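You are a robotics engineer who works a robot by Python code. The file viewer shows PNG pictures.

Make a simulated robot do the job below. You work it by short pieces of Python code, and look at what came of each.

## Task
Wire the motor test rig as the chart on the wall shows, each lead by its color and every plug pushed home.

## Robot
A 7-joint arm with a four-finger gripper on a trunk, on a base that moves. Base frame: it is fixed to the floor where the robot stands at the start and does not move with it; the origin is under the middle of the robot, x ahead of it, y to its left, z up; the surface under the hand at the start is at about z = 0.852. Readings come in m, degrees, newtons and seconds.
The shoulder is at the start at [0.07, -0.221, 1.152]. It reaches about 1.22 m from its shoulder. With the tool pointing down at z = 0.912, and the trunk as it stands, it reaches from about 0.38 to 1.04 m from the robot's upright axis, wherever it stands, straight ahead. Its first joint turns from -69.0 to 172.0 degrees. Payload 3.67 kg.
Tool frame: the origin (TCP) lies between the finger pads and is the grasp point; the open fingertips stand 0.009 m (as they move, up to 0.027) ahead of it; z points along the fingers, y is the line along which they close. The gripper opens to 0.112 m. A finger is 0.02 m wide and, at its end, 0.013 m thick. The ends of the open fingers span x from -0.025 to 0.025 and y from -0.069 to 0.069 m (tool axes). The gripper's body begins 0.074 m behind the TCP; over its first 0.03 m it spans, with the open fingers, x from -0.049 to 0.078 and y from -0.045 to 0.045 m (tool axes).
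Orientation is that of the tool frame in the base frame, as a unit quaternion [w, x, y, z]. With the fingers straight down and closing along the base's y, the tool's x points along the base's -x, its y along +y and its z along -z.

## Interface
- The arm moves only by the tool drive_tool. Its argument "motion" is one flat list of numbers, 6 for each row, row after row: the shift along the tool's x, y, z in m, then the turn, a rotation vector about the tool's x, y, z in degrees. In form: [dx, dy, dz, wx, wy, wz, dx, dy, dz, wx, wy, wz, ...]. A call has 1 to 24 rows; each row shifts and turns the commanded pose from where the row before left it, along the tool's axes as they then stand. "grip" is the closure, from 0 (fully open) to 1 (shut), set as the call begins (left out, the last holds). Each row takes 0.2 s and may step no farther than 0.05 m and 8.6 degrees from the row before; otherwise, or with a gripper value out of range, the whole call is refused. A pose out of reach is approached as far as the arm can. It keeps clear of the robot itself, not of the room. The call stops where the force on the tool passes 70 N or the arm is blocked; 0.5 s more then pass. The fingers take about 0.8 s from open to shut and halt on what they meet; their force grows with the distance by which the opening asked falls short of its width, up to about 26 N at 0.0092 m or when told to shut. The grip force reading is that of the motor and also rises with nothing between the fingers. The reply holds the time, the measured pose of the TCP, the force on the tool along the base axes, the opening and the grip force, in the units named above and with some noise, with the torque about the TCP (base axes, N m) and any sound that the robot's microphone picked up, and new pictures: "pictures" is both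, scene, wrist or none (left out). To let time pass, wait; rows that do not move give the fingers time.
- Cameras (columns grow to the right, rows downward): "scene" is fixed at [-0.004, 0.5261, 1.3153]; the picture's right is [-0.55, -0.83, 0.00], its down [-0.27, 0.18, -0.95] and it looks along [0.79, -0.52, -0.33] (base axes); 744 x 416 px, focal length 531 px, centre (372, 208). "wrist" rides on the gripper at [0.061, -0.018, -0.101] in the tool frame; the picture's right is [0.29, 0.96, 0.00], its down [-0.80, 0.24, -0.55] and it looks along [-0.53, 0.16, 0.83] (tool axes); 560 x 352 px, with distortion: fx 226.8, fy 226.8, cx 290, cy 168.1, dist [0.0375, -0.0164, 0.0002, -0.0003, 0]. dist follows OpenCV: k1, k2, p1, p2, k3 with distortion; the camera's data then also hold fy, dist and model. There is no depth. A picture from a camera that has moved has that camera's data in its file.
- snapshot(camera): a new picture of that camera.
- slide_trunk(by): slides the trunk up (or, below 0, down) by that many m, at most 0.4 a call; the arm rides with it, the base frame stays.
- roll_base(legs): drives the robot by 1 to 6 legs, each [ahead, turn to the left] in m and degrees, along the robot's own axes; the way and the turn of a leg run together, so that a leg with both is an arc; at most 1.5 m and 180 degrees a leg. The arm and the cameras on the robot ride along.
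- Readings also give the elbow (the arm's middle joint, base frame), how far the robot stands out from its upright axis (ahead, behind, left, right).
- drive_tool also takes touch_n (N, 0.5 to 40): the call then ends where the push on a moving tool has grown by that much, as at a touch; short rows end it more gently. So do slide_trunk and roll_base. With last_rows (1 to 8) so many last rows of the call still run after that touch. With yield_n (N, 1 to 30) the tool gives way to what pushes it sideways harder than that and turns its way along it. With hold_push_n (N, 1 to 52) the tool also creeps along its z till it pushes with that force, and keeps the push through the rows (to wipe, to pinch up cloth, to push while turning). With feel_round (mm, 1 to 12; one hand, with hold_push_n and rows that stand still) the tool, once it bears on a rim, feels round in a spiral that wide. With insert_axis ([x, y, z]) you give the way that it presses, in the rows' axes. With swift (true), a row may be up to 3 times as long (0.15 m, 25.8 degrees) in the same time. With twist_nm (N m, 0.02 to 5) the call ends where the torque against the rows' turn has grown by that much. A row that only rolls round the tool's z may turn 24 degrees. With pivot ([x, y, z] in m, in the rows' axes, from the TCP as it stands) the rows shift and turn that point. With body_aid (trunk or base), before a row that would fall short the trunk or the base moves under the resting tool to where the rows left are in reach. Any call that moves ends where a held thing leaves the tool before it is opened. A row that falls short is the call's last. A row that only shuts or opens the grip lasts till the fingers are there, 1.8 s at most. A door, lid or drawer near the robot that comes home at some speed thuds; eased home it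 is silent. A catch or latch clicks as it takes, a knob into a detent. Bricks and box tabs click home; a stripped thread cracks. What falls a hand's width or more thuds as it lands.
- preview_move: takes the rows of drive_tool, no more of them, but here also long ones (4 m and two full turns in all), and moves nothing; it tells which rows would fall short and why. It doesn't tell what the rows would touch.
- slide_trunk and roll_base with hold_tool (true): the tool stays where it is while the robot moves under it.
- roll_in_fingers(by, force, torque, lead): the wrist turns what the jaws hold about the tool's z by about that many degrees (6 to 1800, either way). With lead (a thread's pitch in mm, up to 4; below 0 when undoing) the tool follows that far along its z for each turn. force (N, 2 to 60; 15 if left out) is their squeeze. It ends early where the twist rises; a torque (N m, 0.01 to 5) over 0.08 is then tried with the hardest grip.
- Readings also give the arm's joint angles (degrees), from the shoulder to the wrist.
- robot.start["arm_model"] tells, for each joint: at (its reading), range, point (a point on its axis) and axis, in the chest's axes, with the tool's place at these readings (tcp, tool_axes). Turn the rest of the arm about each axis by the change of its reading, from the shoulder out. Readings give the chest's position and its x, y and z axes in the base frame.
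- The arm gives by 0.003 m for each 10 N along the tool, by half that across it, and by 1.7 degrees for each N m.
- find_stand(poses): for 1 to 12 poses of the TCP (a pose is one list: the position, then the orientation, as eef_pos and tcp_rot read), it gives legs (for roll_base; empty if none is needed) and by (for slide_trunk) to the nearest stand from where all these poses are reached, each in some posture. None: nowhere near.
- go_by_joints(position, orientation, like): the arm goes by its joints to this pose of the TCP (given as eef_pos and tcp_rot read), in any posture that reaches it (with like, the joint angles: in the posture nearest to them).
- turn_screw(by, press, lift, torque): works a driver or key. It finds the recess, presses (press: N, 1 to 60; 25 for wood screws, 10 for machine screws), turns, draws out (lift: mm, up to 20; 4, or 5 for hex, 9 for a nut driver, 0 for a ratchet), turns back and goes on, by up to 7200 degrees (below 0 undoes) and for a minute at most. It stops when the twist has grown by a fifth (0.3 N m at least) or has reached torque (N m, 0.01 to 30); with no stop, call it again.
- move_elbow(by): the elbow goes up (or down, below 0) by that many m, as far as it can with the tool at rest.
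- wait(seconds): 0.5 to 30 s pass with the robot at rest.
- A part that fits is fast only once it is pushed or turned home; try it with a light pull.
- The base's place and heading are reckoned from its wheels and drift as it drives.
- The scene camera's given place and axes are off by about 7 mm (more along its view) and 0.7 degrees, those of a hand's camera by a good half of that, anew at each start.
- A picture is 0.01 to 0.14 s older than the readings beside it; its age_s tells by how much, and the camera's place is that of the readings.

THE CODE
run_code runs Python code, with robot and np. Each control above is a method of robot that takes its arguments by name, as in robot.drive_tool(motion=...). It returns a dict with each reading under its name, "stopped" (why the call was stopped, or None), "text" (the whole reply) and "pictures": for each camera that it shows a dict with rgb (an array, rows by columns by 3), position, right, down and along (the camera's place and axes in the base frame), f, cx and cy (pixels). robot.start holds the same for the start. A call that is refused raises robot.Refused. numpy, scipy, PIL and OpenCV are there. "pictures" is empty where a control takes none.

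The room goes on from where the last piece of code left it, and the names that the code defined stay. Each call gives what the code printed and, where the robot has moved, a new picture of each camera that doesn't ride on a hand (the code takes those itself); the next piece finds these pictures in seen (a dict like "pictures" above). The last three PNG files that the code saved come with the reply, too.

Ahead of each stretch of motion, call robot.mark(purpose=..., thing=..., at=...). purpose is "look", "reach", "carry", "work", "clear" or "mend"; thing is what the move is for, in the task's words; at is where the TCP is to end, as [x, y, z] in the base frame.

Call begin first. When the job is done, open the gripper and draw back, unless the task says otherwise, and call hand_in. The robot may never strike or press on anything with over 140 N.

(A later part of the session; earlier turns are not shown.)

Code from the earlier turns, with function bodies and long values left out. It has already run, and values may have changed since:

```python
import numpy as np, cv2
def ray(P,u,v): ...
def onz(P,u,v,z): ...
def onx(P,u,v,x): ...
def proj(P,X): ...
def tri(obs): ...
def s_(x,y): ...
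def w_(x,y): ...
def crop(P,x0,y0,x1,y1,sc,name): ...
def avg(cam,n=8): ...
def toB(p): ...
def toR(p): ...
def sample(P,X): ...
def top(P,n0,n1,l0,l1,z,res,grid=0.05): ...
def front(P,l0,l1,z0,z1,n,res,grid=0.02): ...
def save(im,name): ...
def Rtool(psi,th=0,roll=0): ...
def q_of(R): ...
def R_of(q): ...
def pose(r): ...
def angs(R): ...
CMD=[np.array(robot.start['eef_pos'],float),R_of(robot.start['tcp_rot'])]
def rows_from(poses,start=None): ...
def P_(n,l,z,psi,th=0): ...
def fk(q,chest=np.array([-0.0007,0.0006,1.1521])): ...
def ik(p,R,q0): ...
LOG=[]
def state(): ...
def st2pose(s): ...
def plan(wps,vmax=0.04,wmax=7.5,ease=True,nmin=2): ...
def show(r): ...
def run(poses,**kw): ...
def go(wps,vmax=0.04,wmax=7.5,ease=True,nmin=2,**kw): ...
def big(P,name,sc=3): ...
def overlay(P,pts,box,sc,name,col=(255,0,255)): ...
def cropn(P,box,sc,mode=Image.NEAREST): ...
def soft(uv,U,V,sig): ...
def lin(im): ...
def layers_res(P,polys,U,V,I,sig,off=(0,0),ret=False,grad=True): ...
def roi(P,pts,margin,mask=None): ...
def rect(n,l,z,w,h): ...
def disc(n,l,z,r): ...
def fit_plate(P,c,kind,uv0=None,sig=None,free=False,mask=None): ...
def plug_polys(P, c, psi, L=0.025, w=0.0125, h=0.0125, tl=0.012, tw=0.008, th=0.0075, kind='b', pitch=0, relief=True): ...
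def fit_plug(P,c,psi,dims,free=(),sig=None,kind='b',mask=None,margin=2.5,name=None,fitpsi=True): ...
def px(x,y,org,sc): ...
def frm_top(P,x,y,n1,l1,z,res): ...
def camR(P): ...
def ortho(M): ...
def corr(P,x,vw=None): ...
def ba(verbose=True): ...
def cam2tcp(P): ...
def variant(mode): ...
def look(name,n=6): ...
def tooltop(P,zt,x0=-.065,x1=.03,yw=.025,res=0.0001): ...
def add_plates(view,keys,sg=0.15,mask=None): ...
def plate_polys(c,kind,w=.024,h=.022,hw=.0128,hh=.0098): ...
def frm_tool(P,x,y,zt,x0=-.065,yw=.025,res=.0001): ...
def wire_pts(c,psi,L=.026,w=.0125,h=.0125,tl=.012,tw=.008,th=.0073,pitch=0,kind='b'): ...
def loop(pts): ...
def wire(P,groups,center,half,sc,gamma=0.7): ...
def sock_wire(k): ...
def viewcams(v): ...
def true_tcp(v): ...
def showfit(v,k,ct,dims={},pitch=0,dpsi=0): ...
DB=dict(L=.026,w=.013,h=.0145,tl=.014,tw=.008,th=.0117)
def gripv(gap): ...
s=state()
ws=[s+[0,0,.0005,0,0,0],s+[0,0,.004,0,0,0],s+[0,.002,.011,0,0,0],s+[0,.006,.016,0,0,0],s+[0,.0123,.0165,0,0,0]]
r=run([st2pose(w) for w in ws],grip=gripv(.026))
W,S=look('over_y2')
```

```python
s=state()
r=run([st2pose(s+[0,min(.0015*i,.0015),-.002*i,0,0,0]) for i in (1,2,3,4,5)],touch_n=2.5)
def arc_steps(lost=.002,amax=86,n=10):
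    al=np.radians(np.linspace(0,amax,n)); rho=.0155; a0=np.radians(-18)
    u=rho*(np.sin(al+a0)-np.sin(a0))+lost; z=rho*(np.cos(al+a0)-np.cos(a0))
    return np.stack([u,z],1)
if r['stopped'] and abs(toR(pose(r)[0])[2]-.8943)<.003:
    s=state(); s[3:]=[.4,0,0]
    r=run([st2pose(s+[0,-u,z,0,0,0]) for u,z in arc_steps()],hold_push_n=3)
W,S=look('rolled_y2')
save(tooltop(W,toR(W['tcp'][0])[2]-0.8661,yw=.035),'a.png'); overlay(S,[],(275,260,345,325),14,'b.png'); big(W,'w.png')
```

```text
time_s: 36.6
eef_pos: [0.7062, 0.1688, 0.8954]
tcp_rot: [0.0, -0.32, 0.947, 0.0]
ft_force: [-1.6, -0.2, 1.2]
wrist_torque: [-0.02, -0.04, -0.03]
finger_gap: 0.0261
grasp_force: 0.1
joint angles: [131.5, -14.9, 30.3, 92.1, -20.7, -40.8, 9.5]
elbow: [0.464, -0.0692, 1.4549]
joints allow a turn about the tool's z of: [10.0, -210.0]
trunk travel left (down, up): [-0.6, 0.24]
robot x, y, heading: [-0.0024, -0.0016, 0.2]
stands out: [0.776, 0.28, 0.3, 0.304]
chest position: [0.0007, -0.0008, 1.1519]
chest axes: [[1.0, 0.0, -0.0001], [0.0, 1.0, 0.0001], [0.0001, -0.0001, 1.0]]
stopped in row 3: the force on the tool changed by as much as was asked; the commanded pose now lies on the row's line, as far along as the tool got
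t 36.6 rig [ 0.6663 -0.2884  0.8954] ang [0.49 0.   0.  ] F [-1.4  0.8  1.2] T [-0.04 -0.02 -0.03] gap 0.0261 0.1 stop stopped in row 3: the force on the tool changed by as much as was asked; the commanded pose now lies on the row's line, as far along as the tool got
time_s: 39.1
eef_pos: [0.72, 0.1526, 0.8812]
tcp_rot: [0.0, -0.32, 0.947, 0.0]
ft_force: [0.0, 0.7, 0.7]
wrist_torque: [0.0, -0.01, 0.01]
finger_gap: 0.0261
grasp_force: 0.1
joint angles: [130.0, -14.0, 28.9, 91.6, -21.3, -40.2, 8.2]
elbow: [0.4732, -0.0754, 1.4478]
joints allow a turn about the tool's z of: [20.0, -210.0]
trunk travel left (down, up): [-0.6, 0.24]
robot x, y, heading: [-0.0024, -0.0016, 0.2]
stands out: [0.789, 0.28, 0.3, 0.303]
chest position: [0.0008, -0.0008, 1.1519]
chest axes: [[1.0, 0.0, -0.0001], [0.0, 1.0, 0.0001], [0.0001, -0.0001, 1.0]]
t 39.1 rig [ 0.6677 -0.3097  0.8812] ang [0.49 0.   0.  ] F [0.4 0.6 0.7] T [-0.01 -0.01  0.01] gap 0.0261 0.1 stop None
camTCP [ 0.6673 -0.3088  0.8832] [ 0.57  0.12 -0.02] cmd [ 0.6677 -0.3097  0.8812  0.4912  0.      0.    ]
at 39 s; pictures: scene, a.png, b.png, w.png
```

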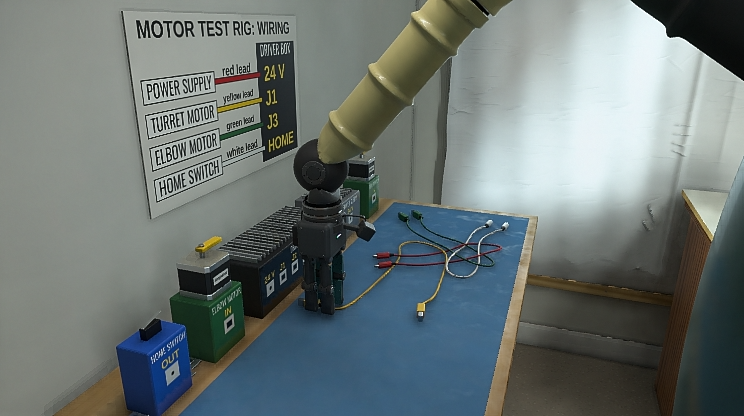

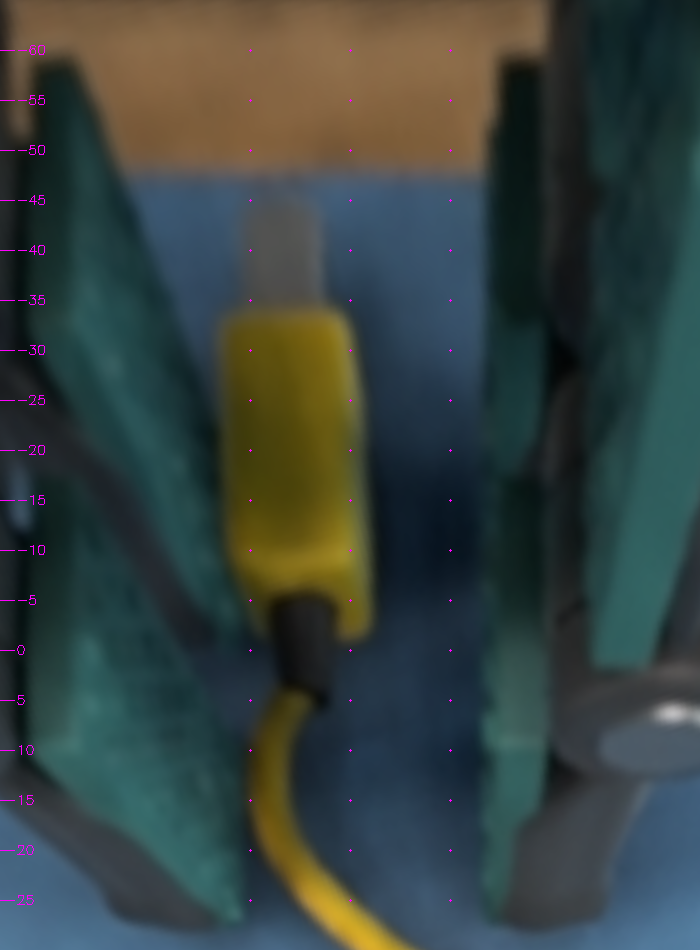

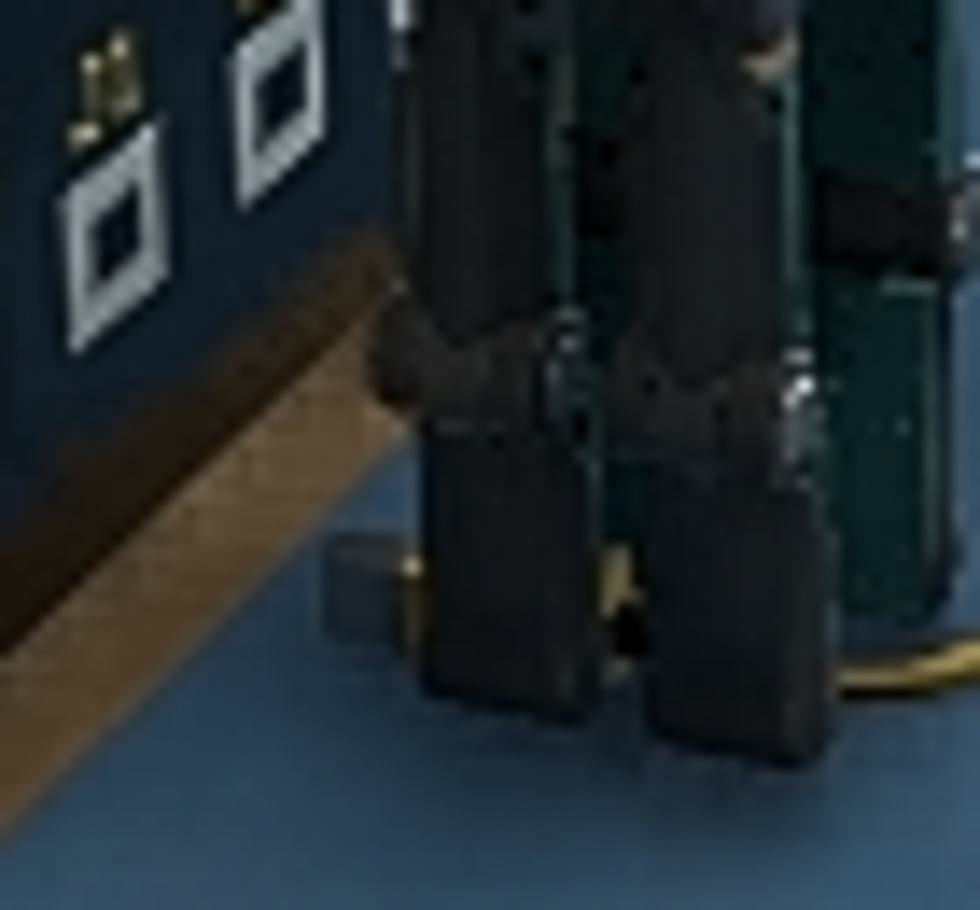

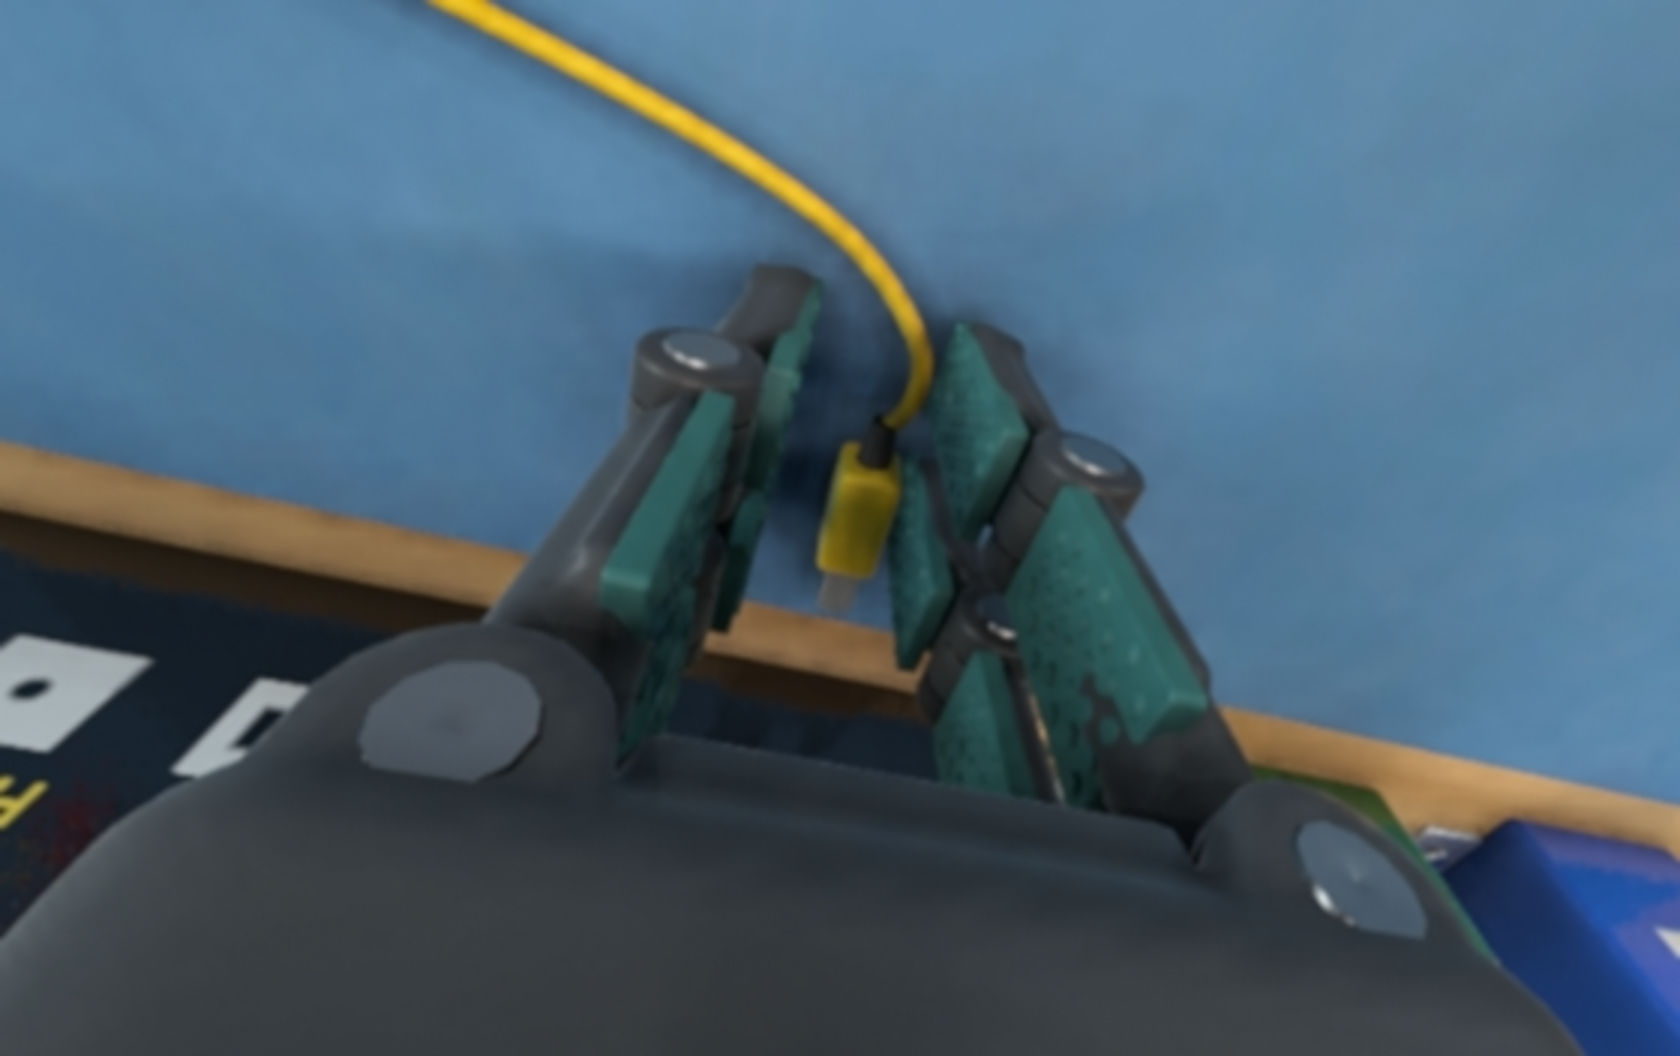

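```python
s=state(); s[3:]=[.4,0,0]
ws=[s+[0,.001,.007,0,0,0],s+[0,.004,.015,0,0,0],s+[0,.011,.0195,0,0,0],s+[0,.018,.0195,0,0,0],s+[0,.020,.0175,0,0,0]]
r=run([st2pose(w) for w in ws])
s=state()
r=run([st2pose(s+[0,0,-.002*i,0,0,0]) for i in (1,2,3,4)],touch_n=4)
W,S=look('over2'); t1=tooltop(W,toR(W['tcp'][0])[2]-0.8676,yw=.035)
if r['stopped'] and abs(toR(pose(r)[0])[2]-.895)<.003:
    s=state(); s[3:]=[.4,0,0]
    r=run([st2pose(s+[0,-u,z,0,0,0]) for u,z in [(0,-.0004),(0,-.0006),(.002,-.0006),(.004,-.0006),(.006,-.0006),(.008,-.0008),(.010,-.0012),(.012,-.0018)]],hold_push_n=4)
W,S=look('half_y2')
save(np.hstack([t1,tooltop(W,toR(W['tcp'][0])[2]-0.8676,yw=.035)]),'a.png'); overlay(S,[],(275,260,345,325),14,'b.png');
```

```text
['joint angles: [131.9, -14.8, 30.3, 92.2, -20.4, -41.0, 9.2]', "joints allow a turn about the tool's z of: [10.0, -210.0]"]
t 40.6 rig [ 0.6661 -0.2885  0.8986] ang [0.49 0.   0.  ] F [ 0.4  0.8 -0.1] T [0.02 0.02 0.02] gap 0.0261 0.0 stop None
time_s: 42.0
eef_pos: [0.7068, 0.168, 0.895]
tcp_rot: [0.0, -0.32, 0.947, 0.0]
ft_force: [-0.2, -0.1, 1.0]
wrist_torque: [-0.01, -0.02, -0.02]
finger_gap: 0.0261
grasp_force: 0.1
joint angles: [131.5, -15.0, 30.1, 92.1, -20.4, -40.7, 9.2]
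elbow: [0.4636, -0.0684, 1.4597]
joints allow a turn about the tool's z of: [10.0, -210.0]
trunk travel left (down, up): [-0.6, 0.24]
robot x, y, heading: [-0.0024, -0.0016, 0.2]
stands out: [0.776, 0.28, 0.3, 0.304]
chest position: [0.0007, -0.0008, 1.152]
chest axes: [[1.0, 0.0, -0.0001], [0.0, 1.0, 0.0001], [0.0001, -0.0001, 1.0]]
stopped in row 4: the force on the tool changed by as much as was asked; the commanded pose now lies on the row's line, as far along as the tool got
t 42.0 rig [ 0.6663 -0.2894  0.895 ] ang [0.49 0.   0.  ] F [-0.2  0.   1. ] T [-0.02 -0.01 -0.02] gap 0.0261 0.1 stop stopped in row 4: the force on the tool changed by as much as was asked; the commanded pose now lies on the row's line, as far along as the tool got
camTCP [ 0.6654 -0.2895  0.8959] [0.48 0.14 0.03] cmd [ 0.6663 -0.2894  0.895   0.4912  0.      0.    ]
time_s: 43.9
eef_pos: [0.7142, 0.1594, 0.8934]
tcp_rot: [0.001, -0.32, 0.947, 0.001]
ft_force: [0.8, 0.4, 3.6]
wrist_torque: [0.04, -0.03, -0.06]
finger_gap: 0.027
grasp_force: 0.1
joint angles: [131.1, -14.3, 29.5, 92.0, -20.6, -40.6, 8.5]
elbow: [0.4671, -0.0753, 1.4539]
joints allow a turn about the tool's z of: [20.0, -210.0]
trunk travel left (down, up): [-0.6, 0.24]
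robot x, y, heading: [-0.0024, -0.0016, 0.2]
stands out: [0.783, 0.28, 0.3, 0.303]
chest position: [0.0008, -0.001, 1.152]
chest axes: [[1.0, 0.0, -0.0001], [0.0, 1.0, 0.0003], [0.0001, -0.0003, 1.0]]
t 43.9 rig [ 0.6671 -0.3008  0.8934] ang [0.49 0.15 0.07] F [ 0.9 -0.2  3.6] T [ 0.01 -0.05 -0.06] gap 0.027 0.1 stop None
camTCP [ 0.6667 -0.3022  0.8936] [ 0.61  0.23 -0.06] cmd [ 0.6671 -0.3008  0.8934  0.4913  0.1453  0.0719]
at 44 s; pictures: scene, a.png, b.png
```

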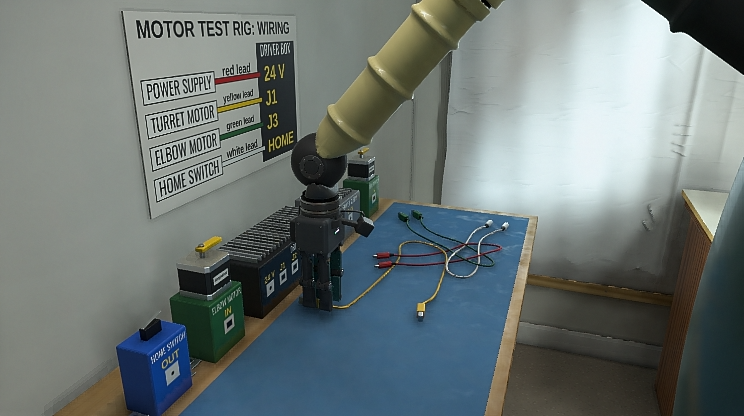

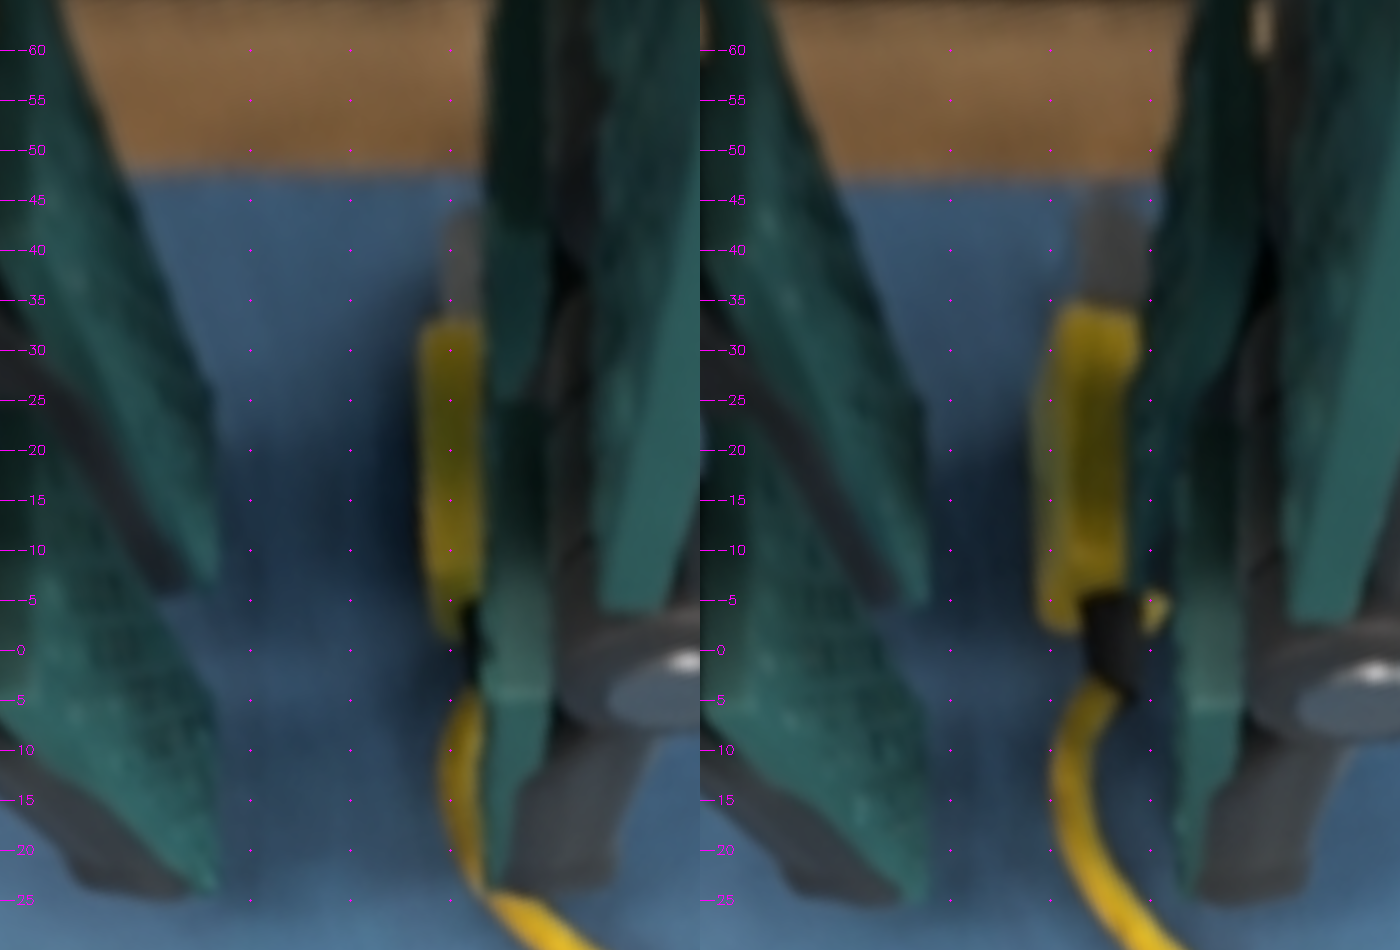

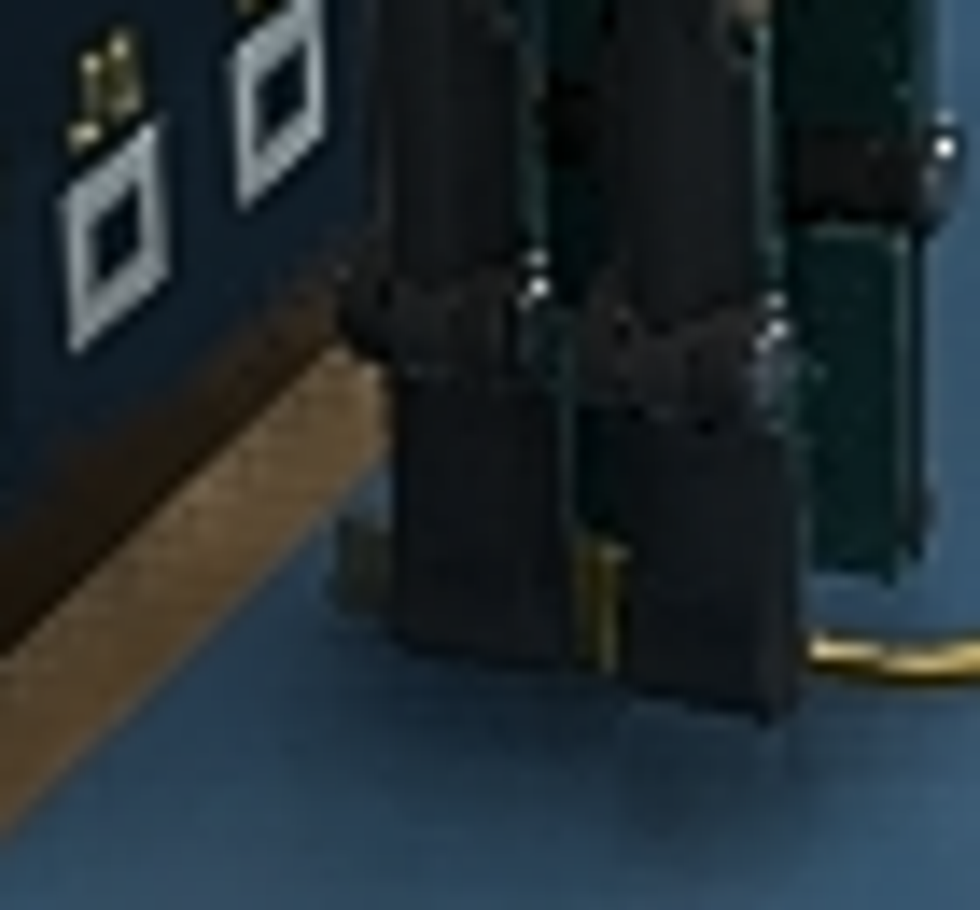

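```python
s=state(); s[3:]=[.4,0,0]
r=run([st2pose(s+[0,-u,z,0,0,0]) for u,z in [(.002,0),(.004,-.0002),(.006,-.0006),(.008,-.0012)]],hold_push_n=3)
W,S=look('half2_y2')
save(tooltop(W,toR(W['tcp'][0])[2]-0.8676,yw=.035),'a.png'); overlay(S,[],(275,260,345,325),14,'b.png');
```

```text
time_s: 45.4
eef_pos: [0.718, 0.1524, 0.8916]
tcp_rot: [-0.003, -0.316, 0.949, -0.002]
ft_force: [0.2, 0.4, 0.1]
wrist_torque: [-0.02, -0.01, 0.01]
finger_gap: 0.0261
grasp_force: 0.0
joint angles: [130.8, -14.1, 29.0, 91.6, -20.6, -41.1, 8.4]
elbow: [0.4693, -0.075, 1.4548]
joints allow a turn about the tool's z of: [20.0, -210.0]
trunk travel left (down, up): [-0.6, 0.24]
robot x, y, heading: [-0.0024, -0.0016, 0.2]
stands out: [0.789, 0.28, 0.3, 0.303]
chest position: [0.0008, -0.0008, 1.1519]
chest axes: [[1.0, 0.0, -0.0001], [0.0, 1.0, 0.0], [0.0001, 0.0, 1.0]]
t 45.4 rig [ 0.6659 -0.3086  0.8916] ang [-0.02 -0.4  -0.11] F [0.4 0.2 0.1] T [-0.02  0.    0.01] gap 0.0261 0.0 stop None
camTCP [ 0.6654 -0.3084  0.8913] [ 0.09 -0.25 -0.16] cmd [ 0.6659 -0.3086  0.8916 -0.016  -0.3985 -0.1088]
at 45 s; pictures: scene, a.png, b.png
```

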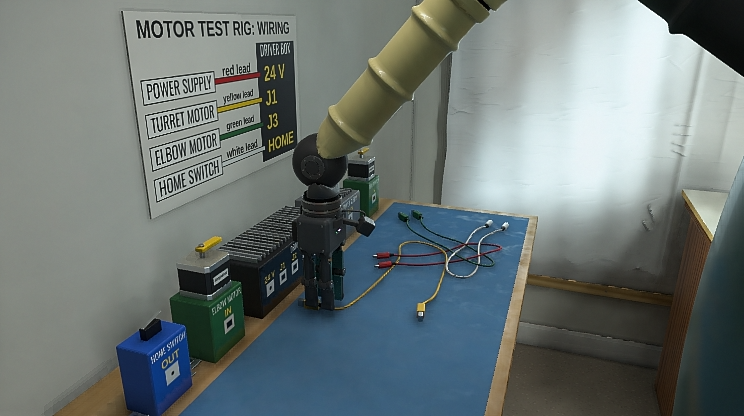

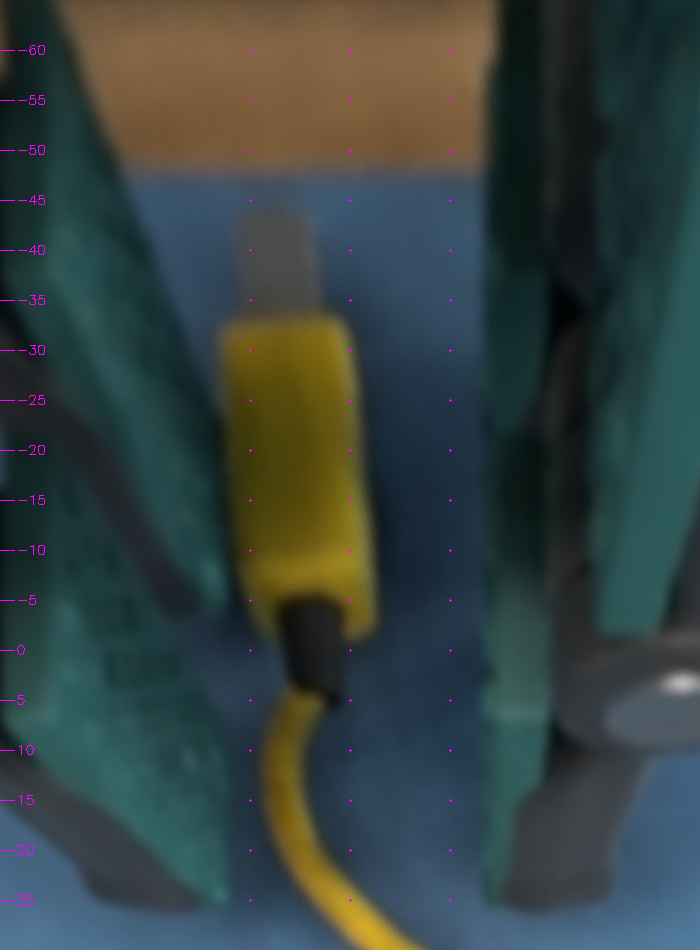

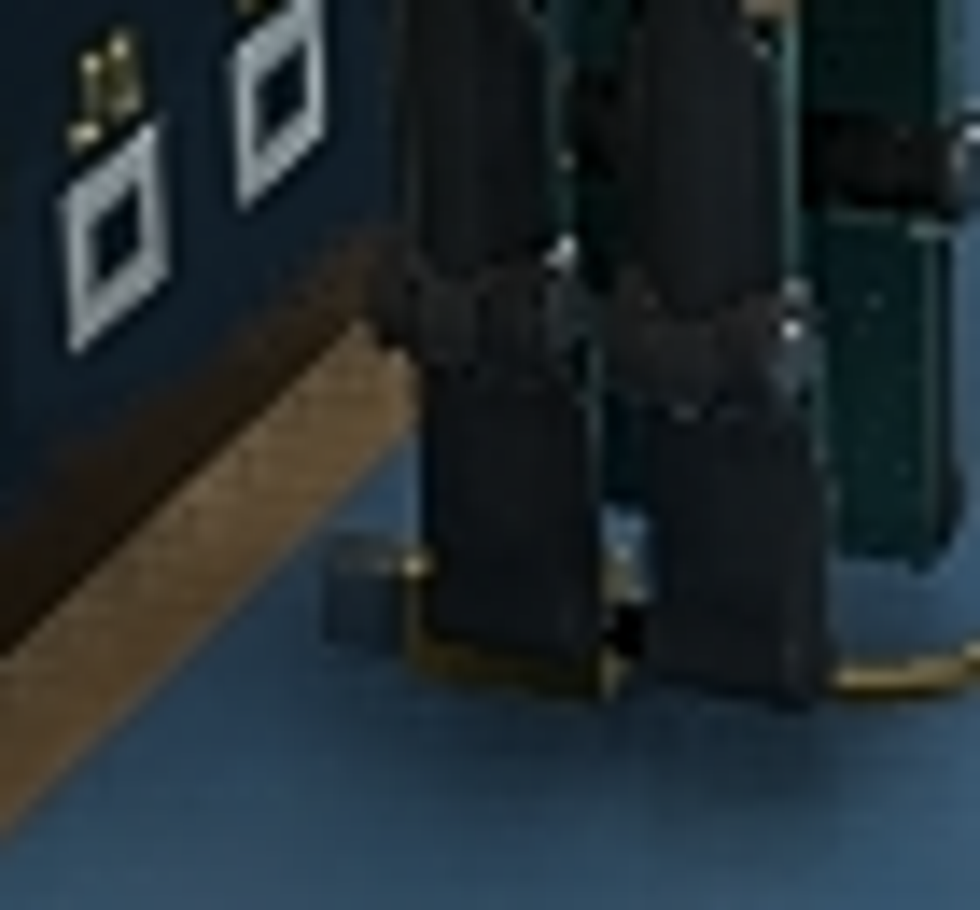

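```python
s=state(); s[3:]=[.4,0,0]
ws=[s+[0,.002,.005,0.5,0,0],s+[0,.008,.0085,1.5,0,0],s+[0,.016,.0085,2.5,0,0],s+[0,.0198,.0065,2.6,0,0]]
r=run([st2pose(w) for w in ws])
s=state()
r=run([st2pose(s+[0,0,-.002*i,0,0,0]) for i in (1,2,3,4)],touch_n=3)
W,S=look('over3'); t1=tooltop(W,toR(W['tcp'][0])[2]-0.8676,yw=.035)
ARC=np.array([(1,-.6),(3.5,-.6),(6.5,-.6),(9.5,-1.1),(12.3,-2.5),(14.7,-4.5),(16.6,-6.7),(18.1,-8.9),(19.3,-11.2),(20,-12.8)])/1000
def arc_poses(s,A):
    p=np.radians(s[3]); rt=np.array([np.sin(p),-np.cos(p),0])
    return [st2pose(np.r_[s[:3]+rt*u+[0,0,z],s[3:]]) for u,z in A]
if r['stopped'] and abs(toR(pose(r)[0])[2]-.895)<.003:
    A0=state(); A0[3:]=[3,0,0]
    r=run(arc_poses(A0,ARC[:7]))
W,S=look('half3_y2')
save(np.hstack([t1,tooltop(W,toR(W['tcp'][0])[2]-0.8676,yw=.035)]),'a.png'); overlay(S,[],(275,260,345,325),14,'b.png');
```

```text
['joint angles: [131.6, -14.6, 30.5, 92.2, -21.1, -40.9, 7.1]', "joints allow a turn about the tool's z of: [10.0, -210.0]"]
t 46.5 rig [ 0.6667 -0.2881  0.8984] ang [ 3.28  0.22 -0.08] F [0.6 0.  0.4] T [ 0.    0.04 -0.03] gap 0.0261 0.1 stop None
time_s: 47.7
eef_pos: [0.7055, 0.167, 0.8956]
tcp_rot: [0.002, -0.342, 0.94, 0.0]
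ft_force: [0.2, 0.2, 1.1]
wrist_torque: [-0.02, 0.02, -0.02]
finger_gap: 0.0261
grasp_force: 0.0
joint angles: [131.5, -14.7, 30.4, 92.4, -21.1, -40.6, 7.1]
elbow: [0.4622, -0.0719, 1.4588]
joints allow a turn about the tool's z of: [10.0, -210.0]
trunk travel left (down, up): [-0.6, 0.24]
robot x, y, heading: [-0.0024, -0.0016, 0.2]
stands out: [0.775, 0.28, 0.3, 0.303]
chest position: [0.0008, -0.0008, 1.152]
chest axes: [[1.0, 0.0, -0.0001], [0.0, 1.0, 0.0001], [0.0001, -0.0001, 1.0]]
stopped in row 3: the force on the tool changed by as much as was asked; the commanded pose now lies on the row's line, as far along as the tool got
t 47.7 rig [ 0.6647 -0.2895  0.8956] ang [ 3.14  0.22 -0.08] F [0.3 0.  1.1] T [-0.    0.03 -0.02] gap 0.0261 0.0 stop stopped in row 3: the force on the tool changed by as much as was asked; the commanded pose now lies on the row's line, as far along as the tool got
camTCP [ 0.6654 -0.2883  0.8964] [ 3.29  0.2  -0.11] cmd [ 0.6647 -0.2895  0.8956  3.1356  0.2153 -0.0783]
['joint angles: [130.5, -14.2, 29.4, 91.8, -21.6, -40.3, 6.3]', "joints allow a turn about the tool's z of: [20.0, -210.0]"]
t 49.5 rig [ 0.6677 -0.3038  0.8881] ang [ 3.14  0.14 -0.29] F [ 0.4 -1.4 -0.3] T [-0.09 -0.02 -0.01] gap 0.0261 0.3 stop None
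camTCP [ 0.6676 -0.3032  0.8871] [3.16 0.15 0.09] cmd [ 0.6656 -0.306   0.8889  3.      0.      0.    ]
at 50 s; pictures: scene, a.png, b.png
```

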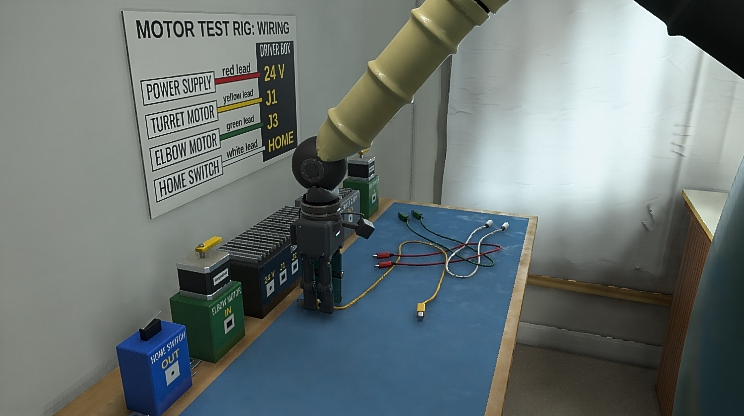

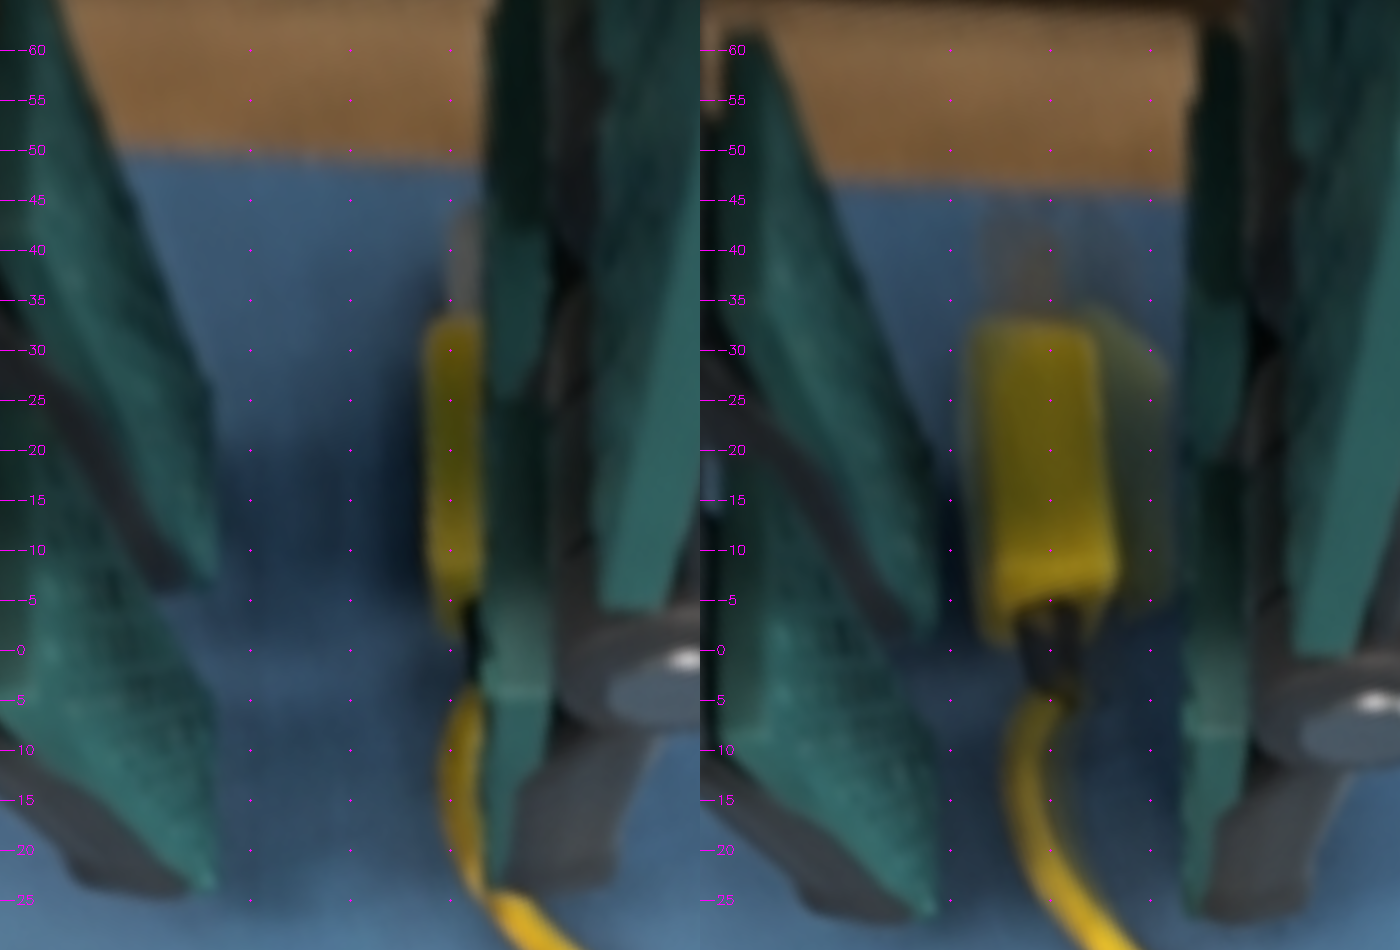

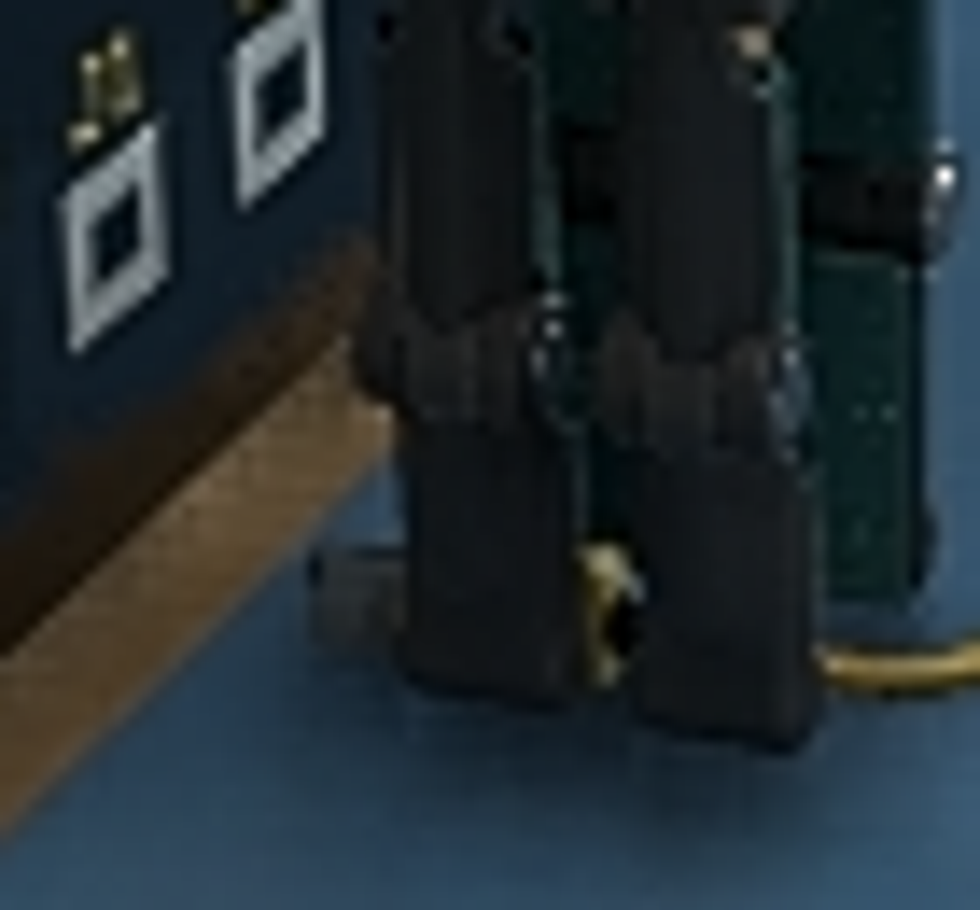

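```python
def avg(cam,n=8):
    ps=[robot.snapshot(camera=cam)['pictures'][cam] for i in range(n)]
    P=dict(ps[-1]); P['rgb']=np.mean([p['rgb'].astype(float) for p in ps[n//3:]],0).round().astype(np.uint8); P['frames']=[p['rgb'] for p in ps]
    return P
Wold=W
W,S=look('now')
# recover the early frame(s) from the ghost
d=Wold['rgb'].astype(float)*6-W['rgb'].astype(float)*5
G=dict(Wold); G['rgb']=np.clip(cv2.GaussianBlur(d,(0,0),0.7),0,255).astype(np.uint8)
zt=toR(W['tcp'][0])[2]-0.8676
save(np.hstack([tooltop(G,zt,yw=.025),tooltop(Wold,zt,yw=.025),tooltop(W,zt,yw=.025)]),'a.png'); overlay(S,[],(275,260,345,325),14,'b.png');
```

```text
camTCP [ 0.6679 -0.3032  0.8872] [3.15 0.13 0.17] cmd [ 0.6656 -0.306   0.8889  3.      0.      0.    ]
at 50 s; pictures: a.png, b.png
```

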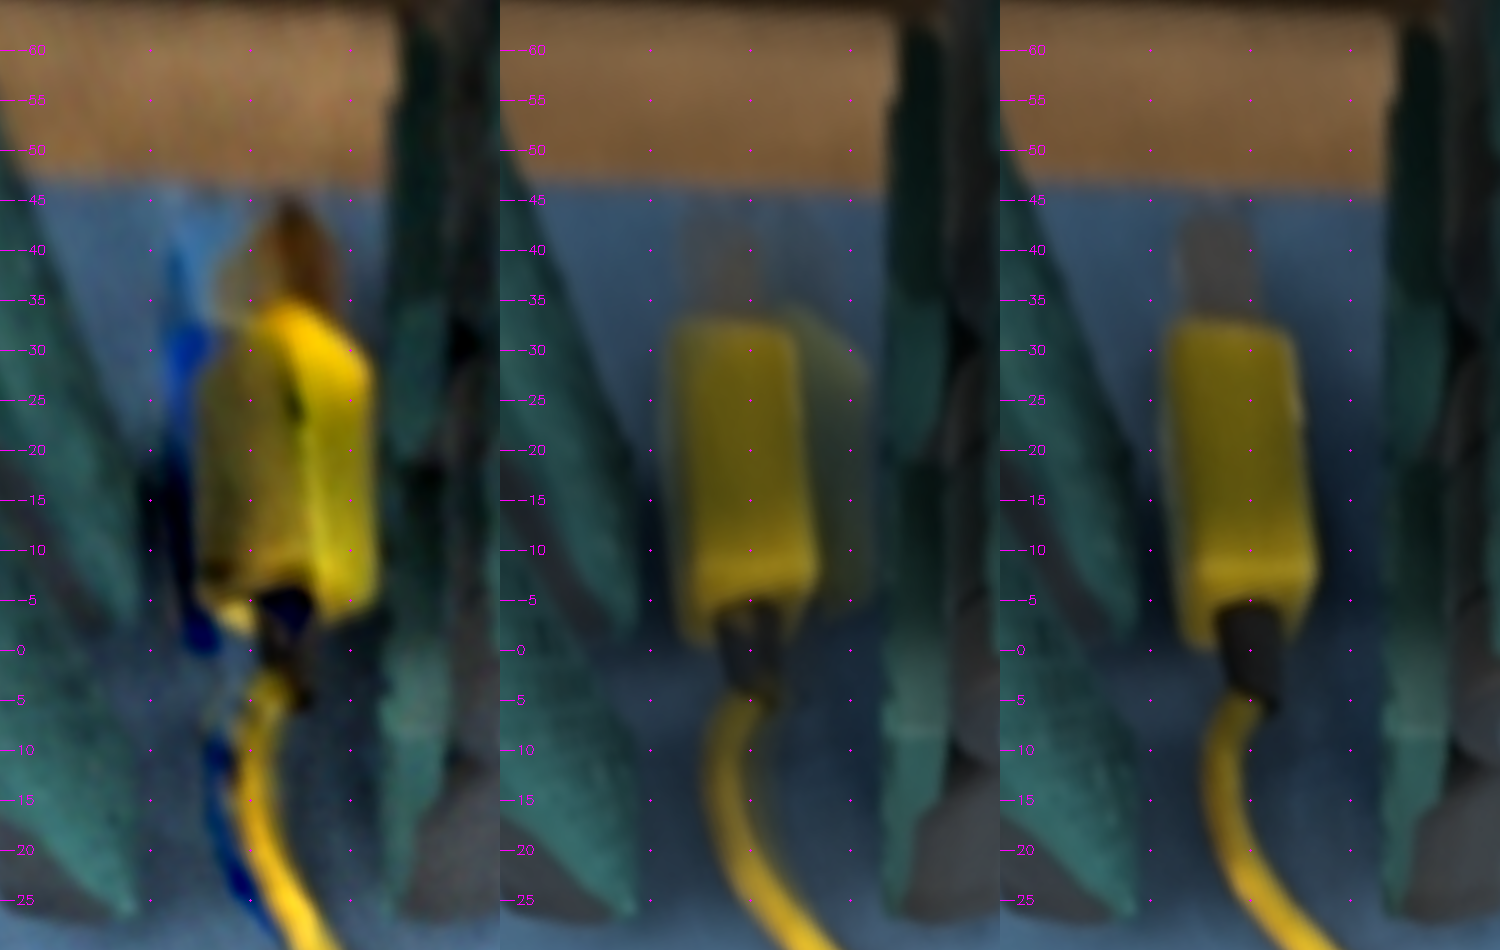

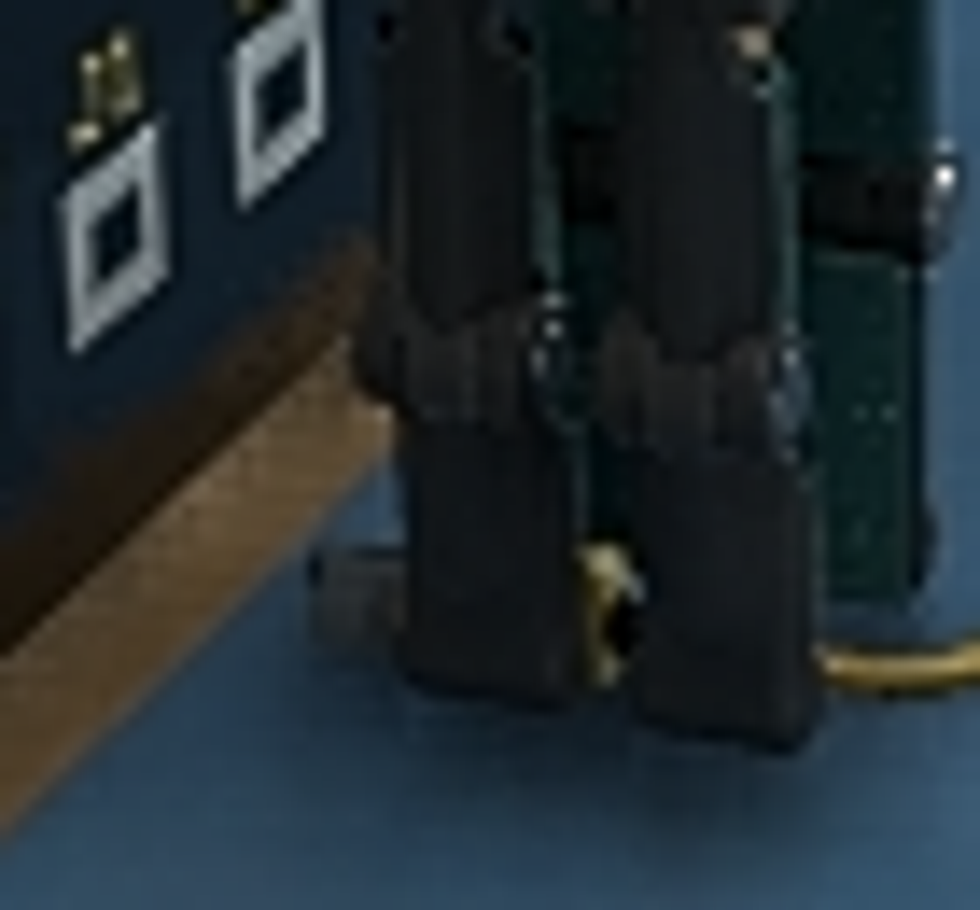

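```python
CMD[0],CMD[1]=pose(LOG[-1])
s=state(); s[3:]=[3,0,0]
r=run([st2pose(w) for w in [s+[0,0,.007,1,0,0],s+[.001,-.001,.0135,2.5,0,0]]])
s1=s+[.001,-.001,.0135,2.5,0,0]
r=run([st2pose(w) for w in [s1+[.001,-.004,0,1,0,0],s1+[.002,-.008,0,1.5,0,0],s1+[.003,-.0105,-.001,1.5,0,0]]],grip=1.0)
s=state()
r=run([st2pose(s+[0,0,-.002*i,0,0,0]) for i in (1,2,3,4,5)],touch_n=3)
W,S=look('over4'); t1=tooltop(W,toR(W['tcp'][0])[2]-0.8676,yw=.035); save(t1,'a.png');  overlay(S,[],(275,260,345,325),14,'b.png'); big(W,'w.png')
```

```text
['joint angles: [131.0, -12.9, 30.3, 91.5, -22.0, -42.0, 3.9]', "joints allow a turn about the tool's z of: [30.0, -200.0]"]
t 50.8 rig [ 0.6684 -0.306   0.9018] ang [5.46 0.19 0.17] F [ 0.2  0.4 -0.5] T [-0.02  0.03  0.  ] gap 0.0261 0.1 stop None
['joint angles: [130.3, -12.2, 30.1, 90.7, -22.7, -42.5, 2.2]', "joints allow a turn about the tool's z of: [30.0, -200.0]"]
t 51.8 rig [ 0.6722 -0.3172  0.9006] ang [6.84 0.09 0.21] F [-0.6 -0.1  0.4] T [ 0.01 -0.01 -0.02] gap 0.0 20.6 stop None
time_s: 53.6
eef_pos: [0.7285, 0.1486, 0.8939]
tcp_rot: [0.0, -0.372, 0.928, 0.002]
ft_force: [0.1, -1.0, 1.4]
wrist_torque: [0.04, 0.01, -0.01]
finger_gap: 0.0
grasp_force: 20.5
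joint angles: [129.6, -12.4, 29.8, 90.6, -22.8, -41.9, 2.2]
elbow: [0.478, -0.0932, 1.4484]
joints allow a turn about the tool's z of: [30.0, -200.0]
trunk travel left (down, up): [-0.6, 0.24]
robot x, y, heading: [-0.0024, -0.0016, 0.2]
stands out: [0.799, 0.28, 0.3, 0.301]
chest position: [0.0008, -0.0008, 1.152]
chest axes: [[1.0, 0.0, -0.0002], [0.0, 1.0, 0.0001], [0.0002, -0.0001, 1.0]]
stopped in row 5: the force on the tool changed by as much as was asked; the commanded pose now lies on the row's line, as far along as the tool got
t 53.6 rig [ 0.6721 -0.318   0.8939] ang [6.84 0.09 0.21] F [-0.5 -0.9  1.4] T [ 0.04 -0.02 -0.01] gap 0.0 20.5 stop stopped in row 5: the force on the tool changed by as much as was asked; the commanded pose now lies on the row's line, as far along as the tool got
camTCP [ 0.6706 -0.3171  0.8921] [6.97 0.07 0.27] cmd [ 0.6721 -0.318   0.8939  6.8381  0.0853  0.2128]
at 54 s; pictures: scene, a.png, b.png, w.png
```

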